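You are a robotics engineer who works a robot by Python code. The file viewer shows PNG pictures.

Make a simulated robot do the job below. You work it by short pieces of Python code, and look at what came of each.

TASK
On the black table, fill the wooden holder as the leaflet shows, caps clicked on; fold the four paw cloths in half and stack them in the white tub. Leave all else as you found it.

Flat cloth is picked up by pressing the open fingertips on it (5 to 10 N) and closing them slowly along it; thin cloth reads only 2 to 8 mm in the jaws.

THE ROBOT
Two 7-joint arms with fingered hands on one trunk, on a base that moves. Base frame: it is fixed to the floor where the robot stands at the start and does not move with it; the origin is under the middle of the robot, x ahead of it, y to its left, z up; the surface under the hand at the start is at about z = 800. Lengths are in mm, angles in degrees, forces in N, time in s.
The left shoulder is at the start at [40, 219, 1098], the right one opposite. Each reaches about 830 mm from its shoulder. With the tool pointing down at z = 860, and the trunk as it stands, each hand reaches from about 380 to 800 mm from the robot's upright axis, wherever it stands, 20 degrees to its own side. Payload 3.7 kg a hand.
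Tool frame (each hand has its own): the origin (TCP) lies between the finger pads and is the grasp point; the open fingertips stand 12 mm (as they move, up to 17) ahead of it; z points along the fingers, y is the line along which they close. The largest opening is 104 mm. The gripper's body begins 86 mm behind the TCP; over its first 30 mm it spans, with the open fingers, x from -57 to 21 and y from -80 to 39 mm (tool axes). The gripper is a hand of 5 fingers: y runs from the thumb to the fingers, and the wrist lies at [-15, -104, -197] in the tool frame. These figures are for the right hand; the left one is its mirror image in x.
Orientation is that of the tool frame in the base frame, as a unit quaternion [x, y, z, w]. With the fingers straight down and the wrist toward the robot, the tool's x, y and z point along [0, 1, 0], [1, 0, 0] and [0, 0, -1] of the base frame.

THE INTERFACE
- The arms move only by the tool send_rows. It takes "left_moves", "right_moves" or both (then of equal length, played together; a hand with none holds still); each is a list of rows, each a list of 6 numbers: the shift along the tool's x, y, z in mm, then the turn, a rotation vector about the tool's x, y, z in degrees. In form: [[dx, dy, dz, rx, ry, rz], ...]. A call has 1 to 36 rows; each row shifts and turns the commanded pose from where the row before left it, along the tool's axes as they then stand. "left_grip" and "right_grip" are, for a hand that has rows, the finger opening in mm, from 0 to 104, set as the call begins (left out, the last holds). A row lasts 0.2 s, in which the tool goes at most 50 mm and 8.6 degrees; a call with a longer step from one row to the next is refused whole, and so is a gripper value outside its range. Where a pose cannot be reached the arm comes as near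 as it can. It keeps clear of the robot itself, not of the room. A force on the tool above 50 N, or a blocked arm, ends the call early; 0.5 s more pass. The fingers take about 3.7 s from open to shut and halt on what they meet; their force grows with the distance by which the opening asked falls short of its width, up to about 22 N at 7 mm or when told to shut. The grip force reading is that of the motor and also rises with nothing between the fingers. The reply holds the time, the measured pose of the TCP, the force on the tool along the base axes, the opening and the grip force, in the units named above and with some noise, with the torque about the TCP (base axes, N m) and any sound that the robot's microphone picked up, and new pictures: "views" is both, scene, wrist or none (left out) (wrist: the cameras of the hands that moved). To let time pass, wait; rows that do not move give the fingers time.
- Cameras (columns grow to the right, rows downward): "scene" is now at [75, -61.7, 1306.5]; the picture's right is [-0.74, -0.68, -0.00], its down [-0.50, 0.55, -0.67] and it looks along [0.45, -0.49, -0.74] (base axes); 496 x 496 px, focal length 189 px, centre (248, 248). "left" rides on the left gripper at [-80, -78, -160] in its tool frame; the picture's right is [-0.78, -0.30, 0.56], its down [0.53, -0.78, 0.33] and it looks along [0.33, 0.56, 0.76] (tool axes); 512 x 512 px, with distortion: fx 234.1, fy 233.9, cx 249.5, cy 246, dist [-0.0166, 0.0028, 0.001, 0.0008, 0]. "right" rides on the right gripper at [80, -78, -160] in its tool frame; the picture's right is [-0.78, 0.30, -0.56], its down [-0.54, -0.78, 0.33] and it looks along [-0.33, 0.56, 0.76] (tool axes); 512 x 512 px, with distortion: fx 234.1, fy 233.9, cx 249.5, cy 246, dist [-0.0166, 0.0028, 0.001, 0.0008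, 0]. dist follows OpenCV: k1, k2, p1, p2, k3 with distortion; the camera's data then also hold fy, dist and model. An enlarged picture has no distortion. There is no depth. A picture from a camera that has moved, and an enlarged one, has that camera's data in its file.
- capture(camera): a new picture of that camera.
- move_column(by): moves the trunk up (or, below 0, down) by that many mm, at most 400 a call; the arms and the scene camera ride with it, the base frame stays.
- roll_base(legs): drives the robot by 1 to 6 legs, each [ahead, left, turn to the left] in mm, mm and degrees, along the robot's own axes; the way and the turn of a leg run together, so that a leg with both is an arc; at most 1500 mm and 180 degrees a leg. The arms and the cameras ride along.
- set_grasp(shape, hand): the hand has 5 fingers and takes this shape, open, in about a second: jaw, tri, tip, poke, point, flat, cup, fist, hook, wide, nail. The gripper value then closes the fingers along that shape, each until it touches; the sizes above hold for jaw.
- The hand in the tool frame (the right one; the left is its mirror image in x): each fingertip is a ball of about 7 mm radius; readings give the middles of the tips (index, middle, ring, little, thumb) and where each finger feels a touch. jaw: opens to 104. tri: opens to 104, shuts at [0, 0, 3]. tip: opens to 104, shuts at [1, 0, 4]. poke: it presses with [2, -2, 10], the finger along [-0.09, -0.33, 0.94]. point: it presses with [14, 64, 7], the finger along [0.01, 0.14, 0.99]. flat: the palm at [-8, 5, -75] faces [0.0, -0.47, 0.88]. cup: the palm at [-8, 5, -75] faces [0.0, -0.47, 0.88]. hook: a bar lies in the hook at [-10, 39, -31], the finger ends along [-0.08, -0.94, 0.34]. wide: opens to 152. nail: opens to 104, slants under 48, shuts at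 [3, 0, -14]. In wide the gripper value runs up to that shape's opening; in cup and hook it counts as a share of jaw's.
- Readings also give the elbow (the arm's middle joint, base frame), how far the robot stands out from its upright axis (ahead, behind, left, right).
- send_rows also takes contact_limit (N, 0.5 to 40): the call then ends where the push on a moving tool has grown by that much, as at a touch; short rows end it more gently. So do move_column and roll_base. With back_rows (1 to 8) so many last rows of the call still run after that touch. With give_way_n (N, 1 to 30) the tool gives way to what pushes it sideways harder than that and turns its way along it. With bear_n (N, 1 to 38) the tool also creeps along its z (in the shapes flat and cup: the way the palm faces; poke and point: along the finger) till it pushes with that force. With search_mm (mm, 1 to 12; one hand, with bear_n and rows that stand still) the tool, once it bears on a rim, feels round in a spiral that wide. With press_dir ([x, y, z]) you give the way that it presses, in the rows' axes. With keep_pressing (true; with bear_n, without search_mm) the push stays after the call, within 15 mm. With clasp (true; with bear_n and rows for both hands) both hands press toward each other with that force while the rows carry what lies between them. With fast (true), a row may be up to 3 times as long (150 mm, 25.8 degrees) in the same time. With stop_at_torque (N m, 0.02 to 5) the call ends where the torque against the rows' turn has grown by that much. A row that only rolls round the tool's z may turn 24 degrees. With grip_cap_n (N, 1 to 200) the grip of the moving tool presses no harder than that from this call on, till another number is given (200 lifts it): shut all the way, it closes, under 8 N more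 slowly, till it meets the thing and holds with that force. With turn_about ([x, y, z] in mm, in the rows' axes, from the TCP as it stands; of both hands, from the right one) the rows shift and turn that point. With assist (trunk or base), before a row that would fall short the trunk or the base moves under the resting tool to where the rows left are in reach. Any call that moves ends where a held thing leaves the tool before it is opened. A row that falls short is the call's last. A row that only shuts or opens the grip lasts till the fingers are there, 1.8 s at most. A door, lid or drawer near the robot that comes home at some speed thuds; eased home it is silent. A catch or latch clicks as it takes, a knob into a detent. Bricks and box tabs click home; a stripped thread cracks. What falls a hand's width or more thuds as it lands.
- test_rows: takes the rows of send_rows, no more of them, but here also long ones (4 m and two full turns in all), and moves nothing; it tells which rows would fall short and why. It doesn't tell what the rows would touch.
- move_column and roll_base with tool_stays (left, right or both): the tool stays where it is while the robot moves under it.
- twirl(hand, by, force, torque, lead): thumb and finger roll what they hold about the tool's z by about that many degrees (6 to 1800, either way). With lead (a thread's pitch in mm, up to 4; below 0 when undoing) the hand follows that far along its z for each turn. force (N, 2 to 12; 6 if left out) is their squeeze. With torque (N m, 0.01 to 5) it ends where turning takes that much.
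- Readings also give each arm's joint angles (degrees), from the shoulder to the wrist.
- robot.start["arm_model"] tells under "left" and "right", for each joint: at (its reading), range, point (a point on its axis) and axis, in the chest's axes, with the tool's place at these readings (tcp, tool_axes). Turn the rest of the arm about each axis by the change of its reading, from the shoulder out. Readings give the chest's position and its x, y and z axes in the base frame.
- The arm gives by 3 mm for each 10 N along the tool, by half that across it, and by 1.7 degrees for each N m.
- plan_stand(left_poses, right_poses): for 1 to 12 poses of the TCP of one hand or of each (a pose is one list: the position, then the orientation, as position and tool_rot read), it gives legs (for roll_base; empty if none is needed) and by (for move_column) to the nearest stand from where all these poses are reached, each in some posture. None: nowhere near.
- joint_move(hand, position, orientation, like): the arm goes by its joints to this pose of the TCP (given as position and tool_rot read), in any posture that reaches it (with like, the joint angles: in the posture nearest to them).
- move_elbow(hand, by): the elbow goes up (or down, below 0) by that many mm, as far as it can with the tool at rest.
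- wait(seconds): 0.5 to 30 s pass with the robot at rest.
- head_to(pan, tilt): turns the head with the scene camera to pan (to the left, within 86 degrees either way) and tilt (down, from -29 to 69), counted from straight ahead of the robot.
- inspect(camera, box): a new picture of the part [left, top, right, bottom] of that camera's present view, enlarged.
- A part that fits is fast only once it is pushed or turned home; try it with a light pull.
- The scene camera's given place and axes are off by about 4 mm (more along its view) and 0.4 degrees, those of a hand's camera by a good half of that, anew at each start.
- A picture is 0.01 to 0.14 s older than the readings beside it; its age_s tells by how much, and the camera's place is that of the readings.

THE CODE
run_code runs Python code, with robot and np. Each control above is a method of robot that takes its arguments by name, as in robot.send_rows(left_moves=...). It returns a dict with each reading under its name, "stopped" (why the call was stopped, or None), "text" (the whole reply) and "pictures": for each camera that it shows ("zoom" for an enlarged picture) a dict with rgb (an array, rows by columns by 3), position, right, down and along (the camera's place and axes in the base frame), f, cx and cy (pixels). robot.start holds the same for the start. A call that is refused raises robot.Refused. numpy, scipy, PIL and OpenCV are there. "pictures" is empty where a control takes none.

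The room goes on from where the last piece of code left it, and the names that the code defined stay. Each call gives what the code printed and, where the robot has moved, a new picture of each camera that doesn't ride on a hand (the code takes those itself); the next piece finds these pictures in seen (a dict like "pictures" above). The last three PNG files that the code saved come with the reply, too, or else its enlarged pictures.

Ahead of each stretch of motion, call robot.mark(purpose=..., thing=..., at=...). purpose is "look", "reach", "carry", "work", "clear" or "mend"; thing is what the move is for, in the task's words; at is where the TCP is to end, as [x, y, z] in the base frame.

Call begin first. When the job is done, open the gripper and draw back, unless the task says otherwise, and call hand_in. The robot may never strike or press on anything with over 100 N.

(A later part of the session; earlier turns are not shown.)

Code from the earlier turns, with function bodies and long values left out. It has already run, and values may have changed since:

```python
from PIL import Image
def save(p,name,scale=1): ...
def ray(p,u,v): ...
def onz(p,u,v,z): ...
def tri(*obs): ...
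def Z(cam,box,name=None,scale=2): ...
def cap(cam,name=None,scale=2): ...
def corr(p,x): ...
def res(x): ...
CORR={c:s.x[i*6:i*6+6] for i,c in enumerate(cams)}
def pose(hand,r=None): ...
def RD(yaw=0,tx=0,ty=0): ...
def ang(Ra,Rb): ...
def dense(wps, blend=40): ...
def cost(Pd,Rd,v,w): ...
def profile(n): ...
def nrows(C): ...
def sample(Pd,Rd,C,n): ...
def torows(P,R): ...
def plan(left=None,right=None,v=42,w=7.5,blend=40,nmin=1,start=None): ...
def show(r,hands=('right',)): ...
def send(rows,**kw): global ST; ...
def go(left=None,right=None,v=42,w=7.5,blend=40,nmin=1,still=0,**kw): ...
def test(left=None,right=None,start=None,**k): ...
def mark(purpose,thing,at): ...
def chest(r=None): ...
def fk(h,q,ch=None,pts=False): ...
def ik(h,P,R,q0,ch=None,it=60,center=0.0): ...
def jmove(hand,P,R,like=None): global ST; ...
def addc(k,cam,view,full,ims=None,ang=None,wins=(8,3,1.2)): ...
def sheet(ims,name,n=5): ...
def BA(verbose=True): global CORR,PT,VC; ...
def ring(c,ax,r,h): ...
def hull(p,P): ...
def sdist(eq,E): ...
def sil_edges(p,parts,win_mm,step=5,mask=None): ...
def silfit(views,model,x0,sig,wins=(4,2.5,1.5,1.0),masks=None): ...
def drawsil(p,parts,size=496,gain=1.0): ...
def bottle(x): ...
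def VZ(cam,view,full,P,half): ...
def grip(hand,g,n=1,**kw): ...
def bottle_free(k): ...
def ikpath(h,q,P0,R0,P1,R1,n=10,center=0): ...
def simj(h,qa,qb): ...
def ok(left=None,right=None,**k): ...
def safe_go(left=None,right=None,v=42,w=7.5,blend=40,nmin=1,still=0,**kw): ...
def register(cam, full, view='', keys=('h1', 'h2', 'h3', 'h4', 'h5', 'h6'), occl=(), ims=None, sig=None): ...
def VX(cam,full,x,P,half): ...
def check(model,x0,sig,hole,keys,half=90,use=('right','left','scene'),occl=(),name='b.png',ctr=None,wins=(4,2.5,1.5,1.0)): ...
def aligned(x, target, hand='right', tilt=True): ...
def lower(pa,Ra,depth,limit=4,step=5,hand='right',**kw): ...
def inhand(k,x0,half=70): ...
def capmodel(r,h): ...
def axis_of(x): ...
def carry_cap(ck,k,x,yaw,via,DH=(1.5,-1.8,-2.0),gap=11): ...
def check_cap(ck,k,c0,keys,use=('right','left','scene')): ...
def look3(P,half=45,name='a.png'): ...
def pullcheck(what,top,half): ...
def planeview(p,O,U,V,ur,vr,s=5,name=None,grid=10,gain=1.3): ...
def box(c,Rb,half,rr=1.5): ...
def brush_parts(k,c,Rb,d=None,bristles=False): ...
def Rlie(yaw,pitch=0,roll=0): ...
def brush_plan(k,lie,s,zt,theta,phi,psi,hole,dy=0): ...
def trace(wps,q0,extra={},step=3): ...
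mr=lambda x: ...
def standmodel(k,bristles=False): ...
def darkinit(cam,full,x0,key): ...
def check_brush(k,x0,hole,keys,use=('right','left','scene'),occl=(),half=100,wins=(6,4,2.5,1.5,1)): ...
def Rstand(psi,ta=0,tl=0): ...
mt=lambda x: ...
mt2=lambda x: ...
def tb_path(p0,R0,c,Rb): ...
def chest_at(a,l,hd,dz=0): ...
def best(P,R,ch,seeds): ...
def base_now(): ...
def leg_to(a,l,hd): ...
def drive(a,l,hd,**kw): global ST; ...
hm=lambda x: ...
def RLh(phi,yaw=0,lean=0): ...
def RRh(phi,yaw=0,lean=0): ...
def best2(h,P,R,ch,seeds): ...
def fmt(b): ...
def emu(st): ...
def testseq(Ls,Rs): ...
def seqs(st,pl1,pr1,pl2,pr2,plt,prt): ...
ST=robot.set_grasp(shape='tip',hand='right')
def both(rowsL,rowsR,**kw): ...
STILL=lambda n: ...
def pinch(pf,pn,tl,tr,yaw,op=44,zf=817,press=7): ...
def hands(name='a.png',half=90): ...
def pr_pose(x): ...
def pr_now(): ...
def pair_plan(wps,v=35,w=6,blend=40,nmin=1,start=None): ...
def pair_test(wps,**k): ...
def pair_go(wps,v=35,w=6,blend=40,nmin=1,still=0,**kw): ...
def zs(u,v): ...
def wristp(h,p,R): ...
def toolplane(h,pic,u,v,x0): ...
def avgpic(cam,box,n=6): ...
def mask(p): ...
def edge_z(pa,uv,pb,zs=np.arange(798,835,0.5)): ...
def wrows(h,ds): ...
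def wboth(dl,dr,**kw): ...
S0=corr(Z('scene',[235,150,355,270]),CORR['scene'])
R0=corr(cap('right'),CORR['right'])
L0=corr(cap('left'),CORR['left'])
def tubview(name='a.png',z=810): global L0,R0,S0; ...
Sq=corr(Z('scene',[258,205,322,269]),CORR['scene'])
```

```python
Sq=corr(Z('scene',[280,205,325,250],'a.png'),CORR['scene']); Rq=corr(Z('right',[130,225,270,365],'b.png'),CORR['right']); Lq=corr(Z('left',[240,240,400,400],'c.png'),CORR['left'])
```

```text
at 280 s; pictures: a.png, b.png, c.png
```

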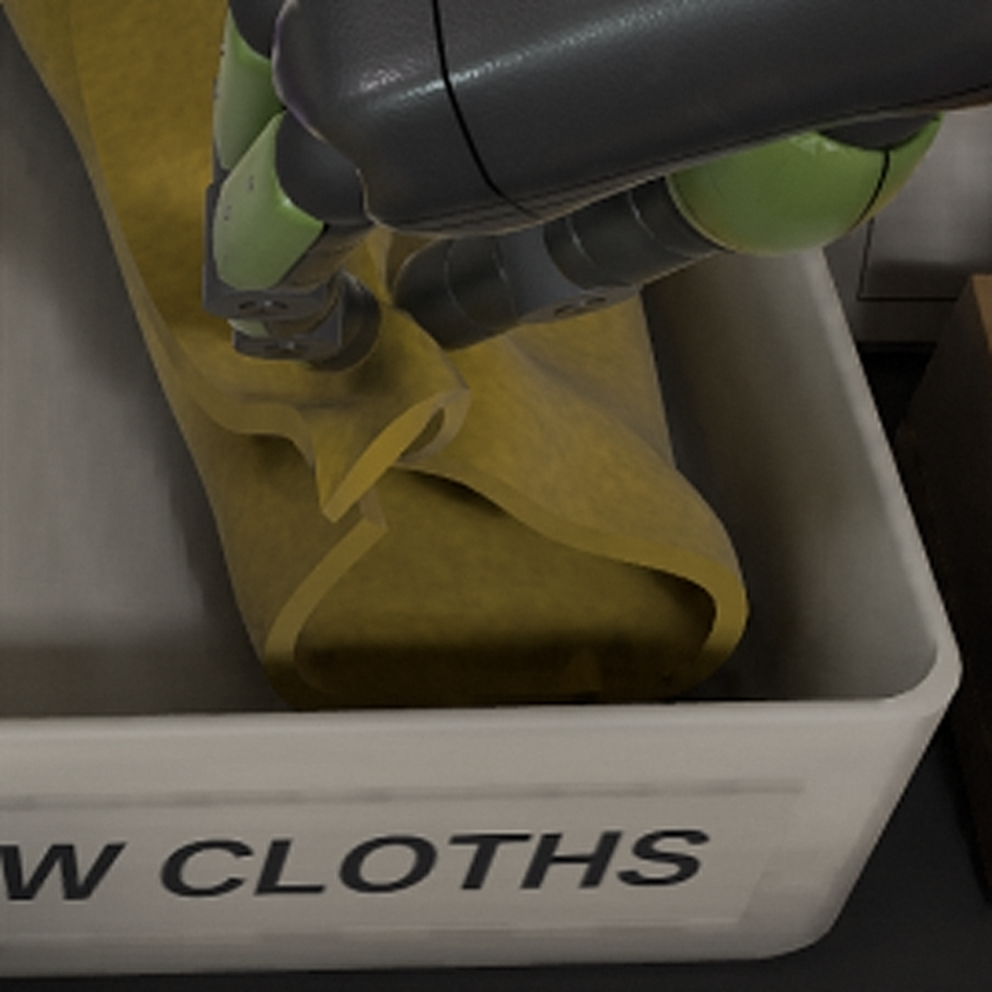

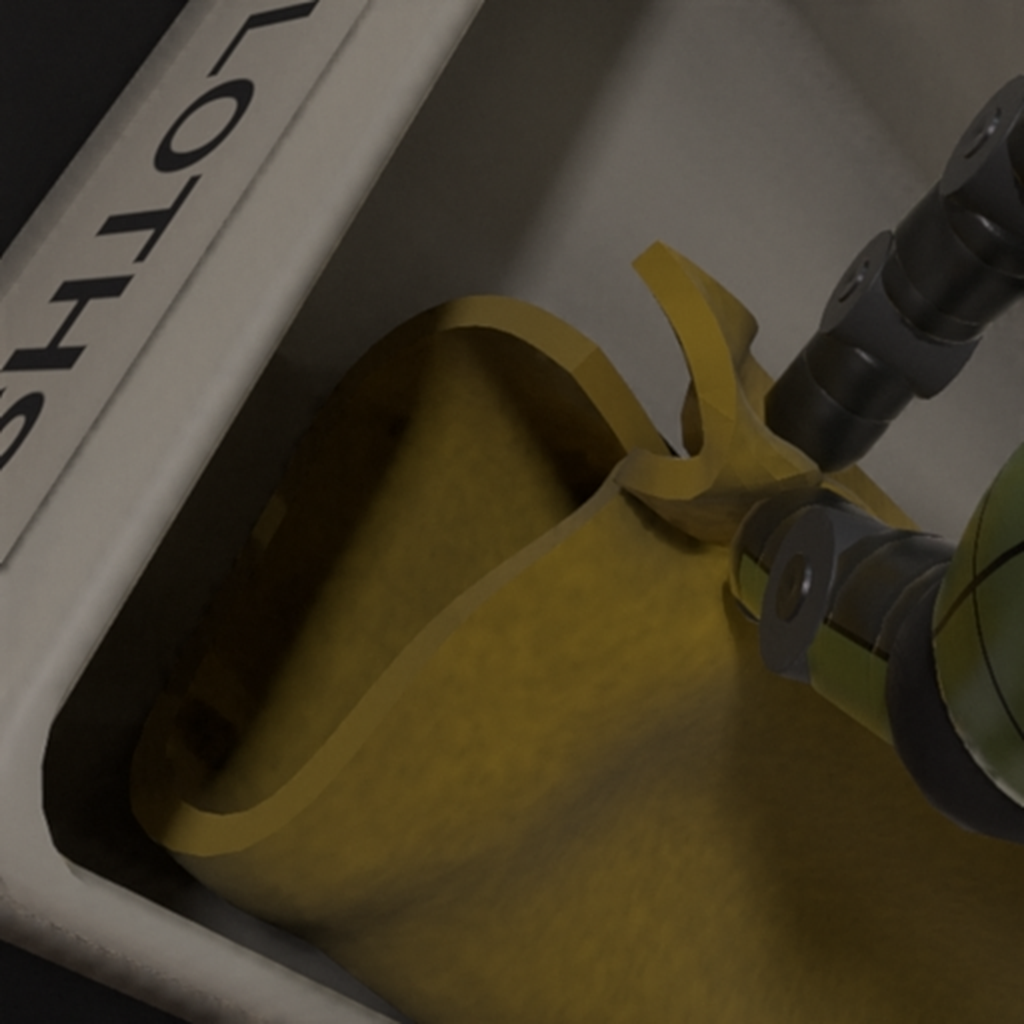

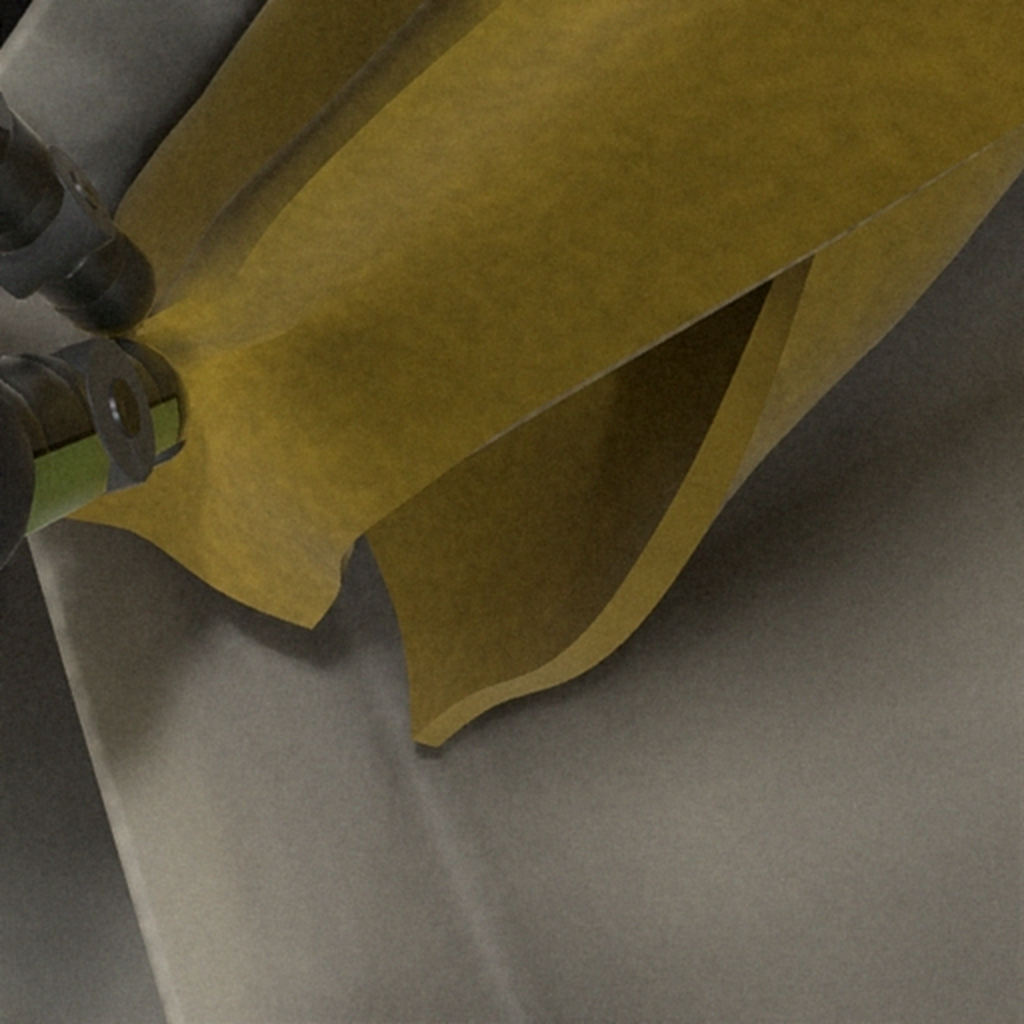

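```python
for nm,s,r in [('top corner',(335,515),(645,252)),('apex',(460,398),(690,490)),('kink',(400,462),(625,465)),('loop',(735,600),(190,835)),('floor r',(670,697),(165,710)),('curl',(280,655),(460,310))]:
    print(nm,tri((Sq,s[0]/2,s[1]/2),(Rq,r[0]/2,r[1]/2)))
def ona(p,u,v,a):
    o,d=ray(p,u,v); return o+d*(a-o[0])/d[0]
pts=[(375,522),(335,565),(295,615),(280,660),(300,695),(340,708),(500,708),(660,697),(715,665),(735,610),(705,568),(620,548),(540,520),(470,475),(402,462)]
P=np.array([ona(Sq,u/2,v/2,521) for u,v in pts]); print(P[:,1:].round(0).tolist(), np.r_[0,np.cumsum(np.linalg.norm(np.diff(P,axis=0),axis=1))].round(0))
print('bottom far corner',tri((Lq,425/2,742/2),(S0,319/2,325/2)),'top far corner',tri((Lq,312/2,628/2),(S0,362/2,305/2)))
```

```text
top corner (array([ 518.7, -451.7,  851.6]), [0.4, 0.4])
apex (array([ 537.5, -471.2,  855.1]), [0.2, 0.2])
kink (array([ 539.9, -466.5,  839.9]), [0.9, 0.9])
loop (array([ 530.4, -519.7,  816.9]), [1.7, 1.7])
floor r (array([ 521.5, -510.1,  809.4]), [1.1, 1.1])
curl (array([ 526.4, -452.4,  813.2]), [1.3, 1.3])
[[-459.0, 847.0], [-455.0, 838.0], [-451.0, 827.0], [-451.0, 816.0], [-456.0, 808.0], [-462.0, 805.0], [-486.0, 806.0], [-509.0, 808.0], [-515.0, 816.0], [-514.0, 828.0], [-508.0, 838.0], [-494.0, 842.0], [-482.0, 848.0], [-470.0, 857.0], [-460.0, 860.0]] [  0.  10.  22.  32.  41.  48.  72.  95. 105. 117. 129. 143. 157. 172. 182.]
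bottom far corner (array([ 762.6, -407.6,  808.8]), [0.8, 0.8]) top far corner (array([ 788.8, -431.8,  800.3]), [0.8, 0.8])
at 280 s; pictures: none, as the robot has not moved
```

```python
mark('mend','yellow paw cloth: free the lower edge from the near pinch',[533,-418,823])
safe_go(left=[([716,-432,860],RLh(27,2),10),([712,-428,848],RLh(27,2))],
        right=[([537,-425,858],RRh(24,2),15),([533,-407,842],RRh(24,2),8),([533,-418,822],RRh(24,2))],v=11)
send({'right_moves':wrows('right',[[0,0,0],[0,0,0],[0,0,1],[0,0,2]])},right_grip=27)
print(ok(right=[([540,-412,845],RRh(22,-10),10),([548,-402,842],RRh(12,-52))]))
safe_go(right=[([538,-414,846],RRh(22,-6),10),([548,-402,842],RRh(12,-52))],v=12)
tubview(z=803); save(S0,'b.png',2); Image.fromarray(np.hstack([L0['rgb'],R0['rgb']])).resize((1536,768),Image.LANCZOS).save('c.png')
```

```text
left p [ 712.2 -427.9  847.7] eul [ 26.9  -0.2 -88.4] F [ 0.   0.  -0.6] open 0.0 grip 14.3 q [ 72.  15. -64.  56.  70. -52. -49.]
right p [ 533.1 -417.7  822.1] eul [-23.8  -0.3  91.7] F [ 0.9 -0.8  2.2] open 8.7 grip 12.0 q [ 71.  28. -79.  89.  90. -51. -61.]
t 283.1 stopped None ["left joints allow a turn about the tool's z of: [30.0, -70.0]", "right joints allow a turn about the tool's z of: [160.0, -150.0]"]
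right p [ 533.1 -418.1  825. ] eul [-23.8  -0.4  91.7] F [ 0.2 -0.6  0.4] open 28.9 grip 0.1 q [ 71.  28. -78.  90.  90. -52. -60.]
t 284.9 stopped None ["right joints allow a turn about the tool's z of: [170.0, -150.0]"]
['every row is in reach']
right p [ 548.1 -401.9  841.8] eul [-12.5  -0.2  37.9] F [-0.4  0.1  0.1] open 28.9 grip 0.0 q [ 75.  20. -82.  95.  52. -64.  21.]
t 287.4 stopped None ["right joints allow a turn about the tool's z of: [110.0, -100.0]"]
at 287 s; pictures: scene, a.png, b.png, c.png
```

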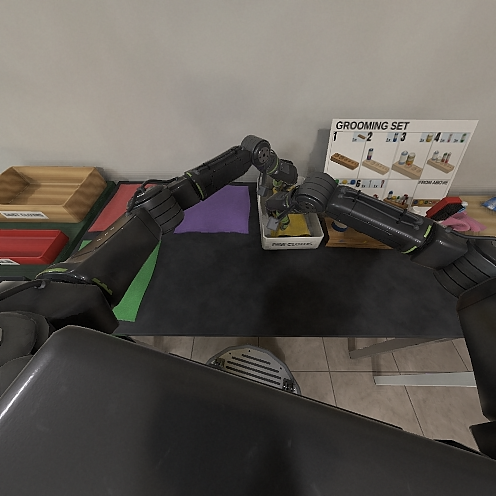

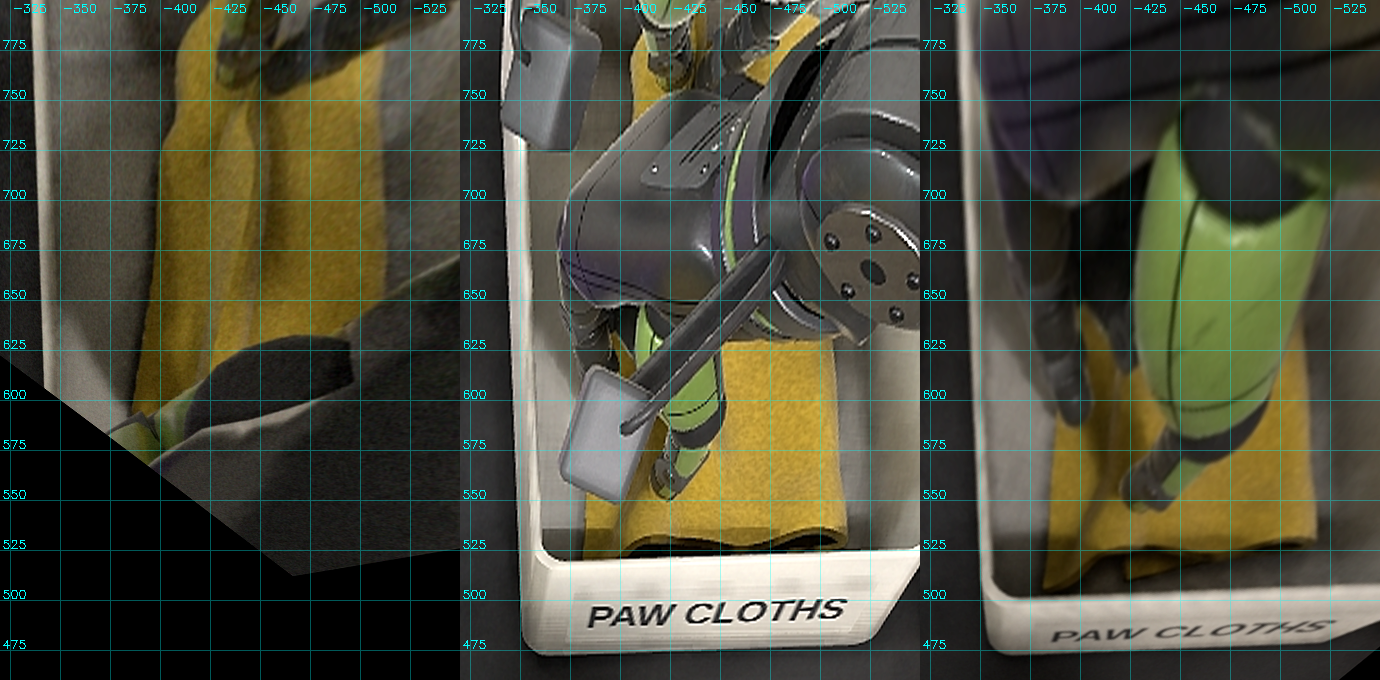

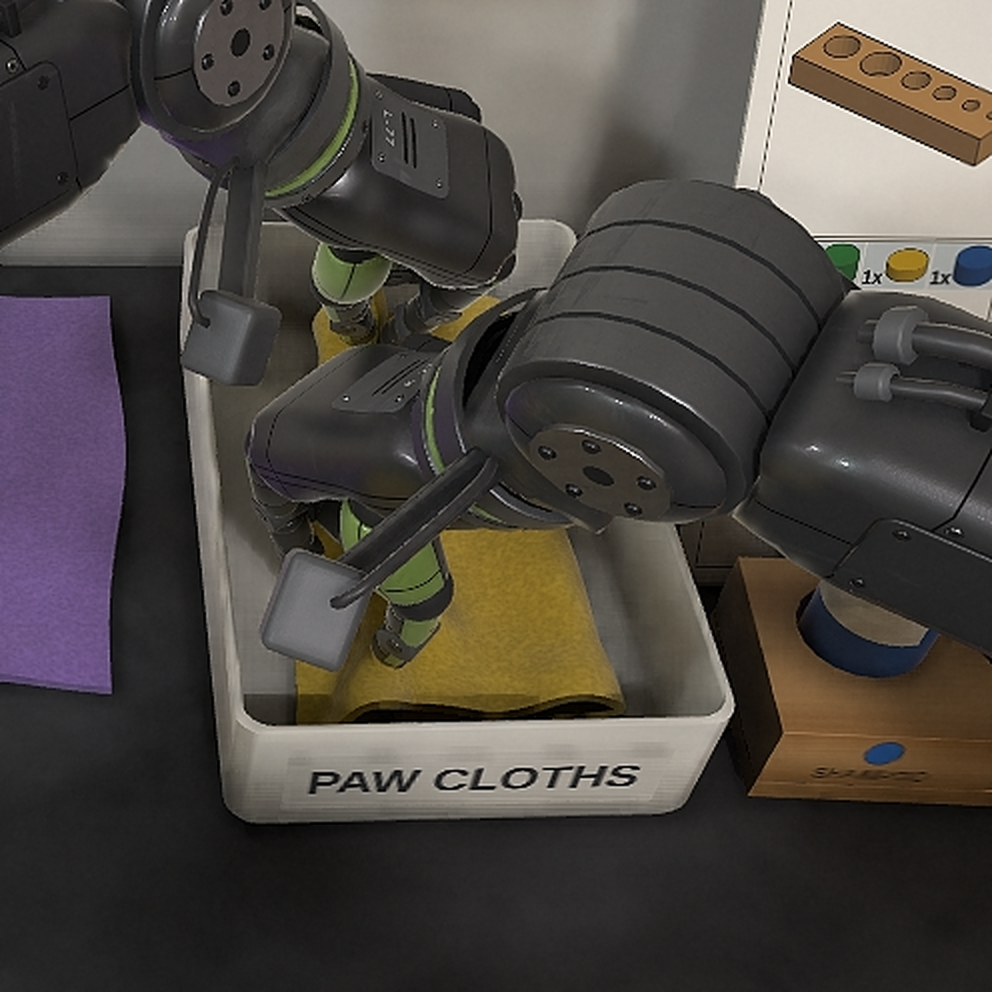

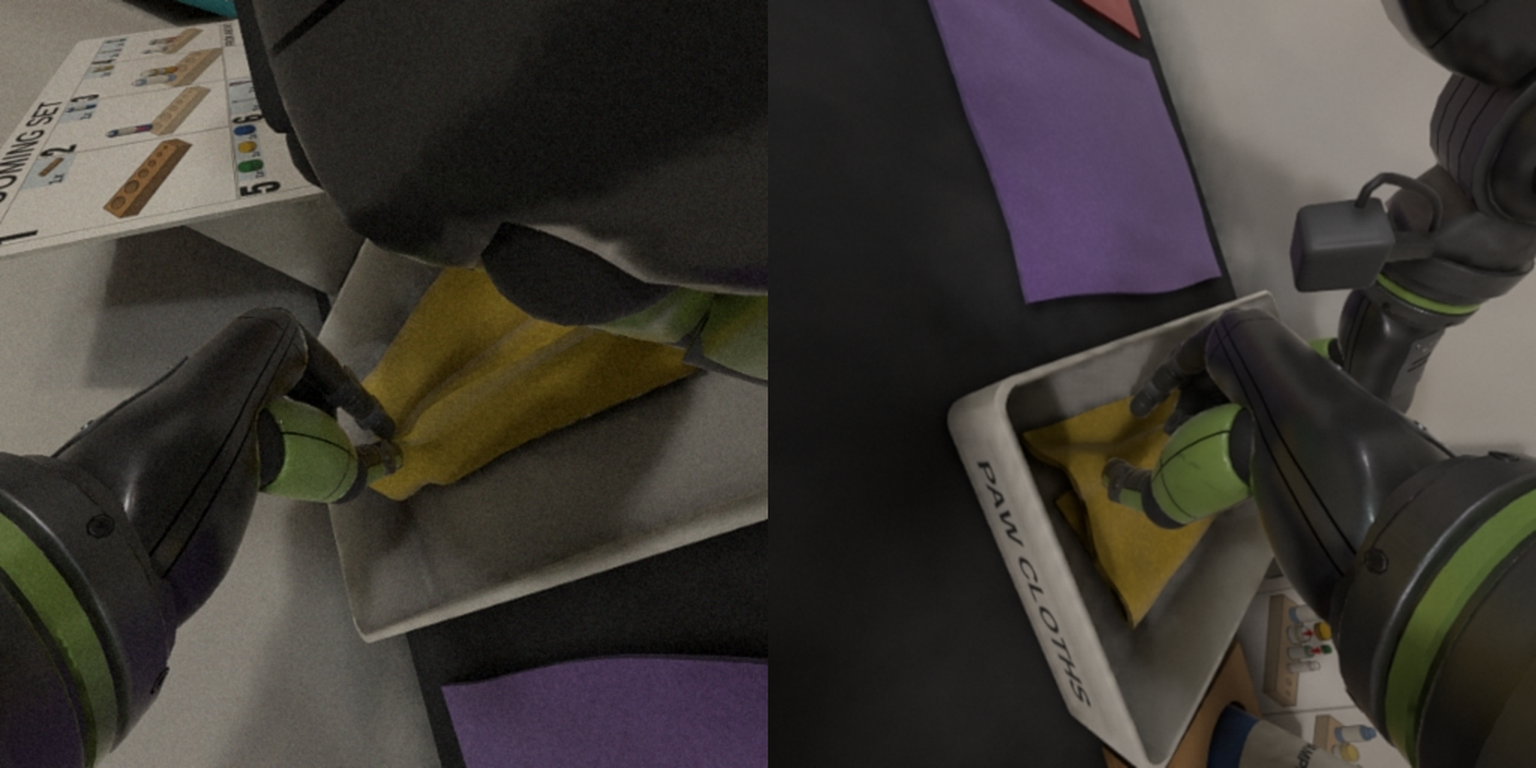

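```python
mark('mend','yellow paw cloth: near top corner',[548,-402,814])
safe_go(right=[([546,-401,819],RRh(12,-53))],v=9)
send({'right_moves':STILL(7)},bear_n=7)
print(ST['right_fingertips'][0],ST['right_fingertips'][4])
Z('scene',[258,205,322,269],'a.png'); Z('right',[160,220,320,380],'b.png')
```

```text
right p [ 545.6 -400.2  818.8] eul [-11.6   0.1  37.1] F [-0.3 -0.   0.4] open 28.9 grip 0.0 q [ 73.  20. -82.  94.  49. -62.  23.]
t 288.8 stopped None ["right joints allow a turn about the tool's z of: [90.0, -100.0]"]
right p [ 547.2 -401.4  815.5] eul [-11.6  -0.1  37.1] F [-1.4  0.8  8.1] open 22.4 grip 0.1 q [ 72.  20. -82.  94.  49. -62.  22.]
t 290.6 stopped None ['left_mean force: [-0.03, -0.1, -0.69]', 'right_mean force: [-0.81, 0.87, 5.04]', "right joints allow a turn about the tool's z of: [110.0, -100.0]"]
[0.2, 19.5, 4.4] [-0.6, -20.8, 2.2]
at 291 s; pictures: scene, a.png, b.png
```

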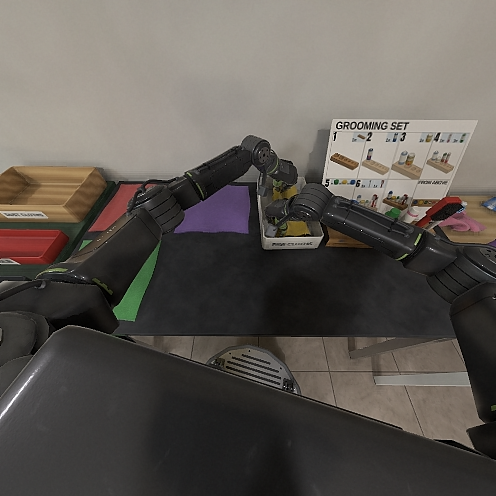

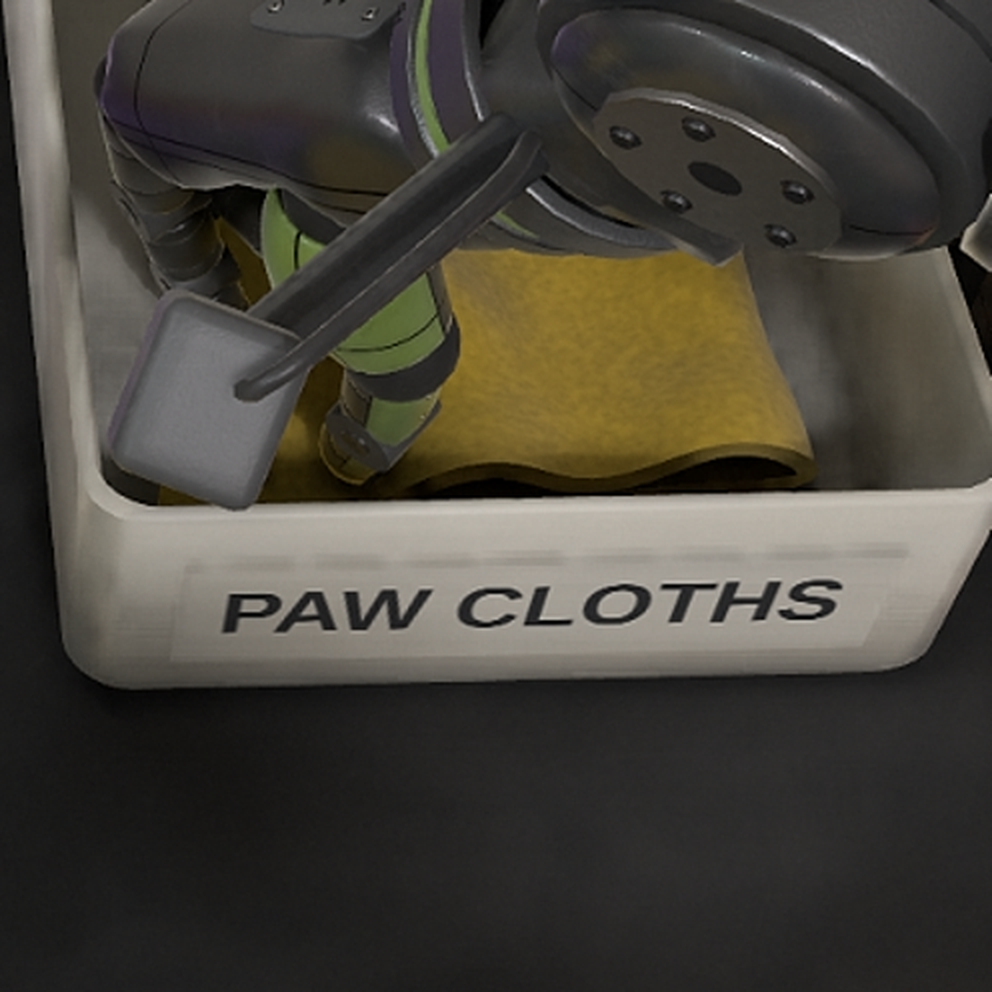

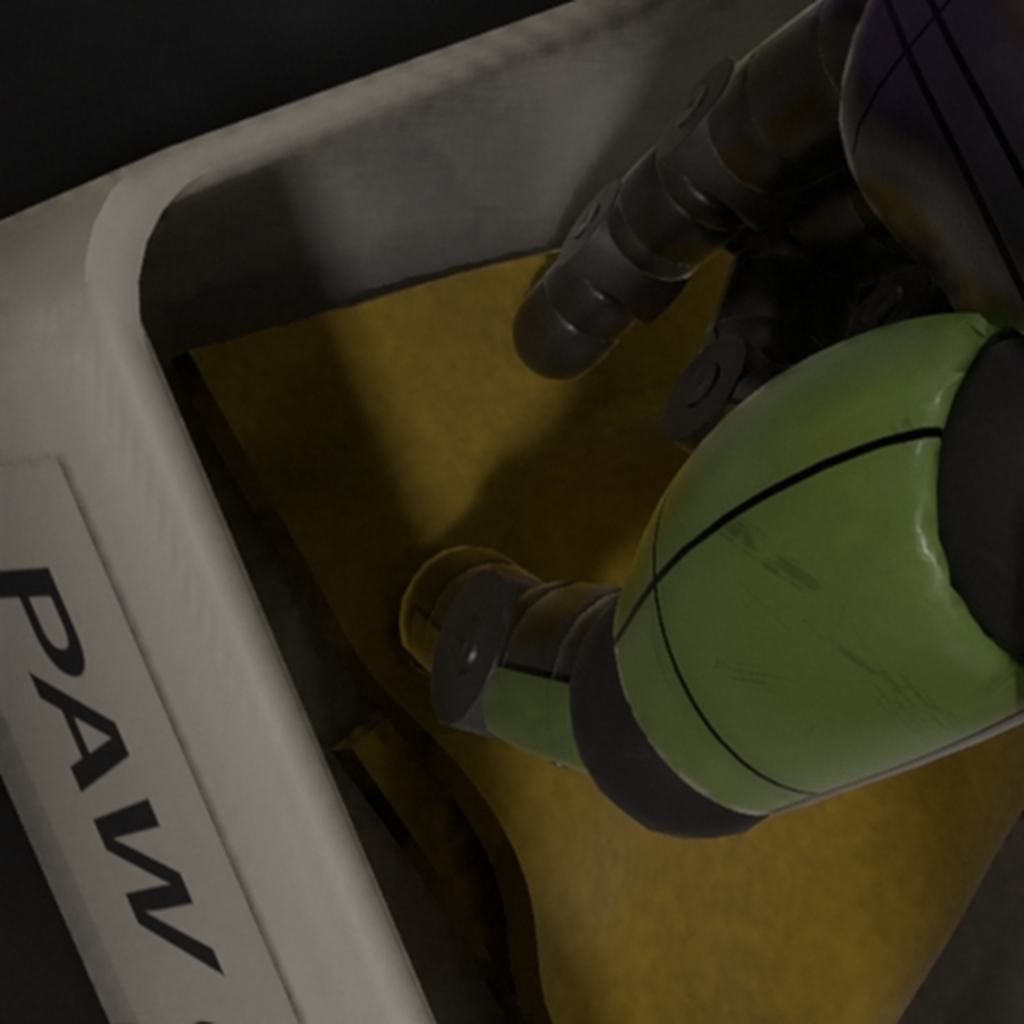

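```python
Rq=corr(Z('right',[160,220,320,380]),CORR['right'])
print('top corner',onz(Rq,190/2,352/2,804),'bottom corner',onz(Rq,335/2,748/2,804))
send({'right_moves':STILL(7)},right_grip=0,bear_n=7,grip_cap_n=12)
print(ST['right_fingertips'][0],ST['right_fingertips'][4])
Z('right',[160,220,320,380],'a.png')
ft=np.array(ST['right_fingertips']); gap=np.linalg.norm(ft[0]-ft[4]); print('gap',gap)
if gap>15:
    mark('mend','yellow paw cloth: bring its edges together',[550,-450,862])
    safe_go(left=[([713,-440,862],RLh(27,2),10),([714,-462,864],RLh(27,2))],
        right=[([548,-405,848],RRh(12,-53),15),([549,-452,862],RRh(12,-53))],v=11)
    save(corr(Z('scene',[235,150,355,270]),CORR['scene']),'b.png',2); Image.fromarray(np.hstack([cap('left')['rgb'],cap('right')['rgb']])).resize((1536,768),Image.LANCZOS).save('c.png')
```

```text
top corner [ 509.8 -373.9  804. ] bottom corner [ 509.4 -423.4  804. ]
right p [ 547.7 -401.7  816.1] eul [-11.7  -0.2  37.1] F [-0.2 -0.2  8. ] open 0.0 grip 11.6 q [ 72.  20. -82.  94.  49. -62.  22.]
t 294.8 stopped None ['left_mean force: [-0.19, -0.1, -0.76]', 'right_mean force: [0.28, -0.3, 7.4]', "right joints allow a turn about the tool's z of: [110.0, -100.0]"]
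[1.9, 7.5, 5.1] [-0.9, -9.5, 4.4]
gap 17.24325955264839
left p [ 714.6 -462.7  863.5] eul [ 27.3  -0.1 -87.9] F [-0.1 -0.  -0.8] open 0.0 grip 14.5 q [ 74.   9. -64.  50.  68. -52. -48.]
right p [ 547.9 -451.7  857.6] eul [-12.    0.2  37.1] F [ 0.2 -0.  -0.4] open 0.0 grip 12.0 q [ 76.  27. -78.  97.  56. -64.  16.]
t 297.8 stopped None ["left joints allow a turn about the tool's z of: [20.0, -50.0]", "right joints allow a turn about the tool's z of: [120.0, -110.0]"]
at 298 s; pictures: scene, a.png, b.png, c.png
```

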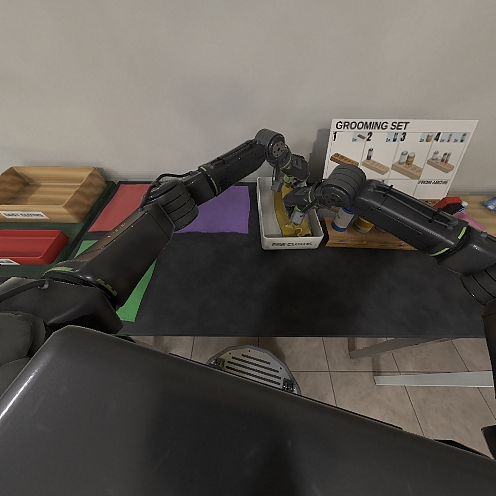

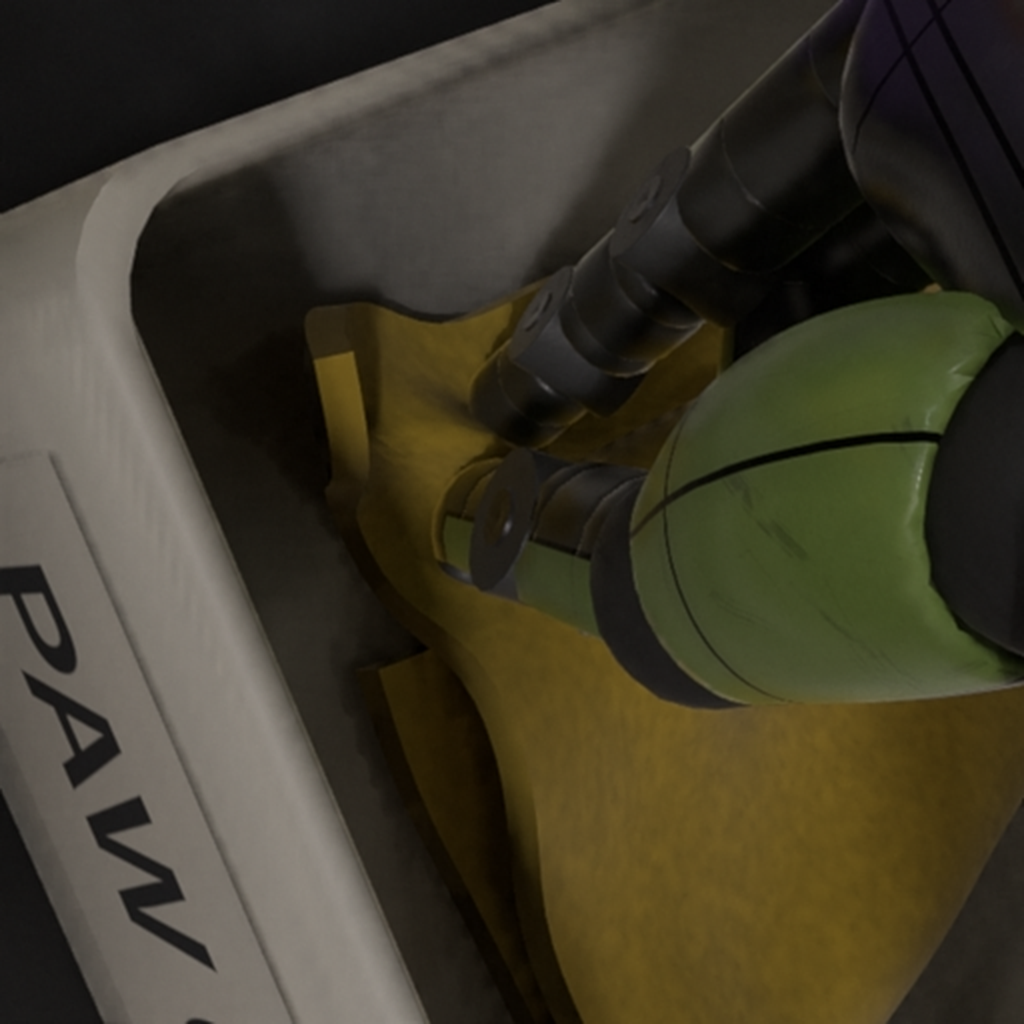

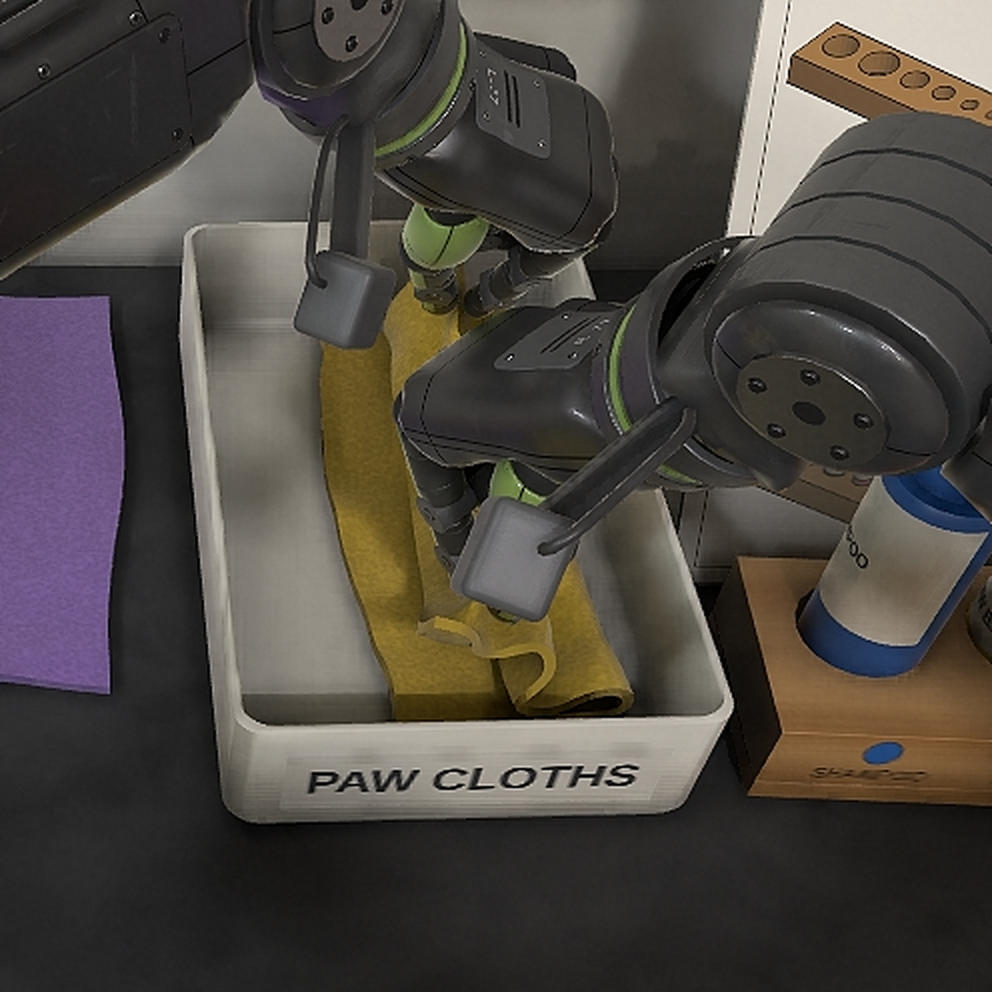

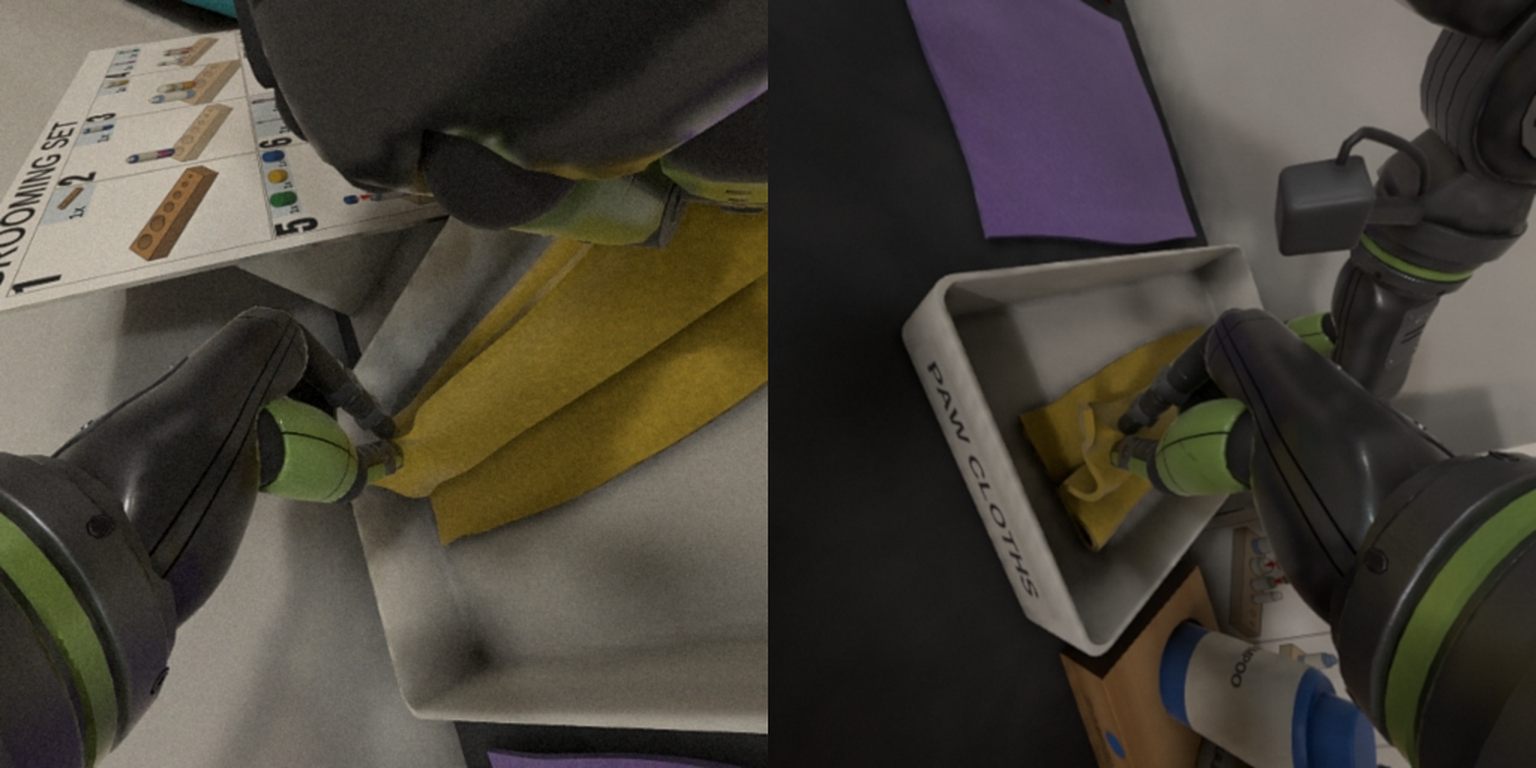

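```python
Lq=corr(cap('left'),CORR['left']); Rq=corr(cap('right'),CORR['right'])
print('bottom far corner',onz(Lq,445/1.5,544/1.5,804),'bottom near corner',onz(Rq,(1020-768)/1.5,416/1.5,804))
mark('mend','yellow paw cloth: bring its edges together',[730,-462,835])
safe_go(left=[([724,-474,905],RLh(27,2),15),([728,-476,912],RLh(27,2))],
        right=[([549,-470,905],RRh(12,-53),15),([550,-476,922],RRh(12,-53))],v=16)
save(corr(Z('scene',[235,140,355,260]),CORR['scene']),'b.png',2); Image.fromarray(np.hstack([cap('left')['rgb'],cap('right')['rgb']])).resize((1536,768),Image.LANCZOS).save('c.png')
```

```text
bottom far corner [ 766.1 -407.6  804. ] bottom near corner [ 515.3 -422.8  804. ]
left p [ 727.9 -476.   912.1] eul [ 27.1   0.4 -87.8] F [-0.7 -0.1 -1.1] open 0.0 grip 13.5 q [ 81.   4. -62.  40.  71. -56. -52.]
right p [ 550.6 -476.4  921.2] eul [-12.    0.2  36.9] F [ 0.5  0.1 -0.9] open 0.0 grip 11.7 q [ 82.  29. -75.  97.  65. -68.  12.]
t 300.2 stopped None ["left joints allow a turn about the tool's z of: [10.0, -50.0]", "right joints allow a turn about the tool's z of: [120.0, -110.0]"]
at 301 s; pictures: scene, b.png, c.png
```

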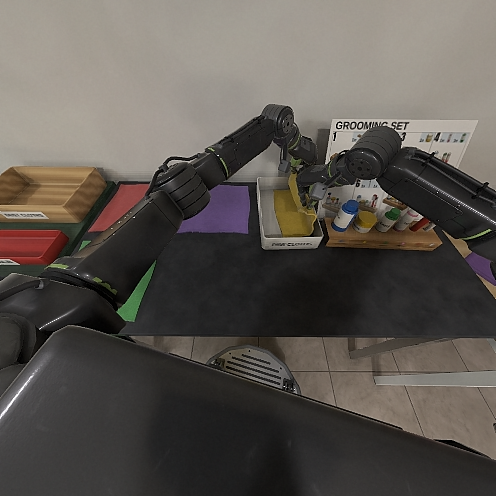

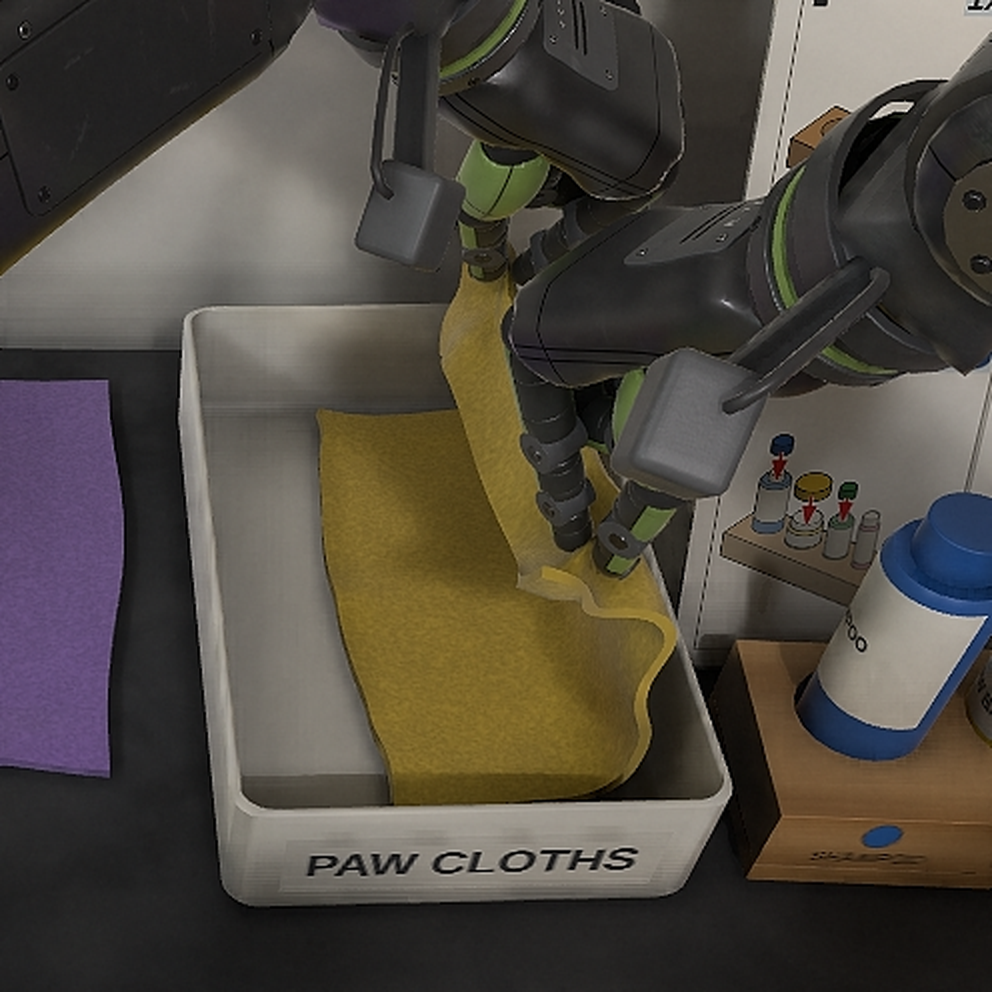

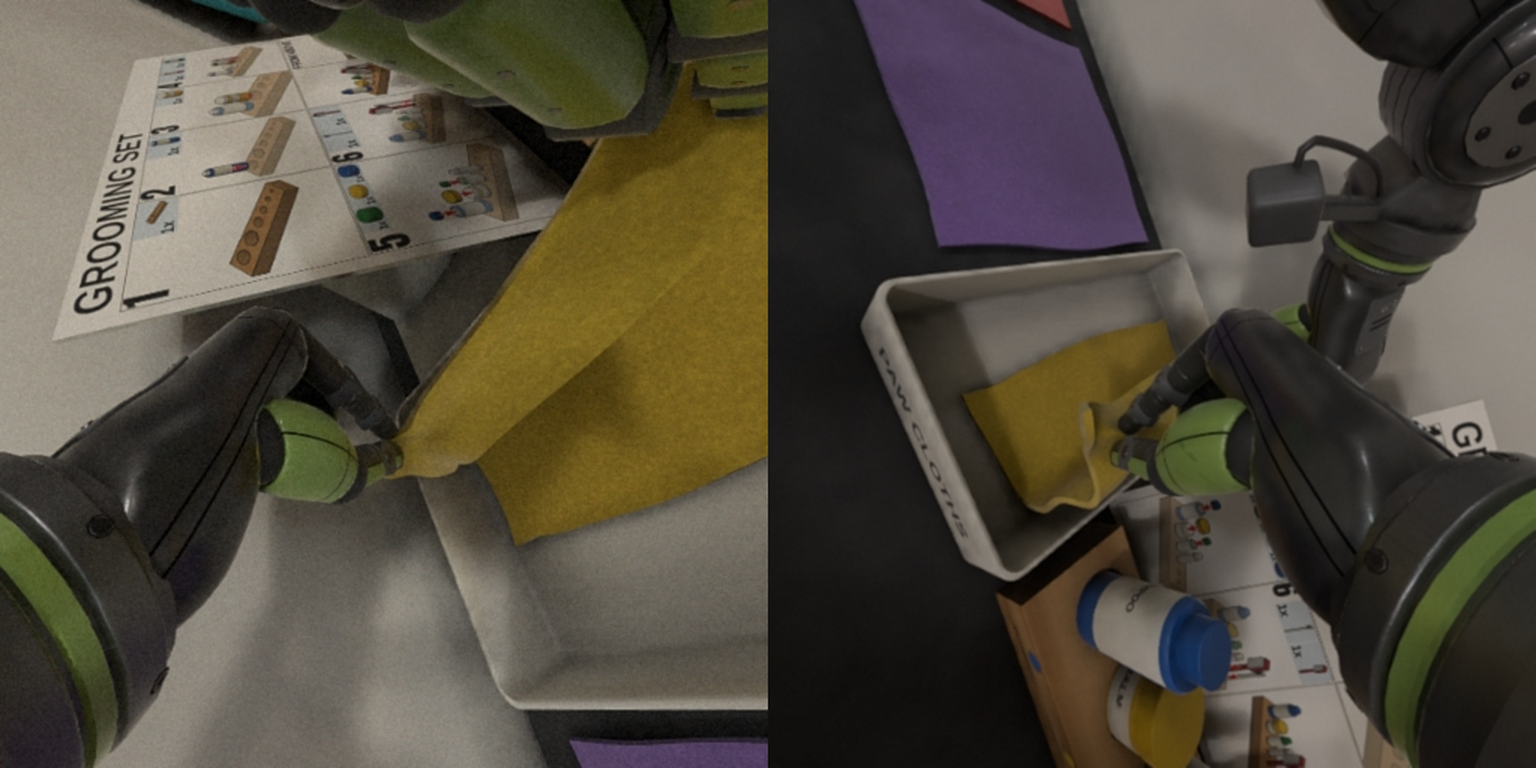

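```python
mark('mend','yellow paw cloth: bring its edges together',[738,-461,828])
safe_go(left=[([734,-458,885],RLh(27,2),15),([737,-449,855],RLh(27,2),12),([738,-461,829],RLh(27,2))],
        right=[([554,-448,892],RRh(12,-53),15),([556,-436,856],RRh(12,-53),12),([557,-446,826],RRh(12,-53))],v=13)
save(corr(Z('scene',[235,150,355,270]),CORR['scene']),'a.png',2); Z('right',[130,210,320,400],'b.png'); Z('left',[210,200,420,410],'c.png')
```

```text
left p [ 737.8 -460.5  829. ] eul [ 27.1   0.  -87.9] F [-0.9  0.2  0.5] open 0.0 grip 14.5 q [ 74.   3. -62.  34.  74. -48. -61.]
right p [ 556.8 -445.6  826.8] eul [-12.1   0.2  37.1] F [1.2 0.3 0.9] open 0.0 grip 12.0 q [ 73.  25. -80.  93.  53. -61.  16.]
t 303.4 stopped None ["left joints allow a turn about the tool's z of: [0.0, -50.0]", "right joints allow a turn about the tool's z of: [110.0, -100.0]"]
at 304 s; pictures: scene, a.png, b.png, c.png
```

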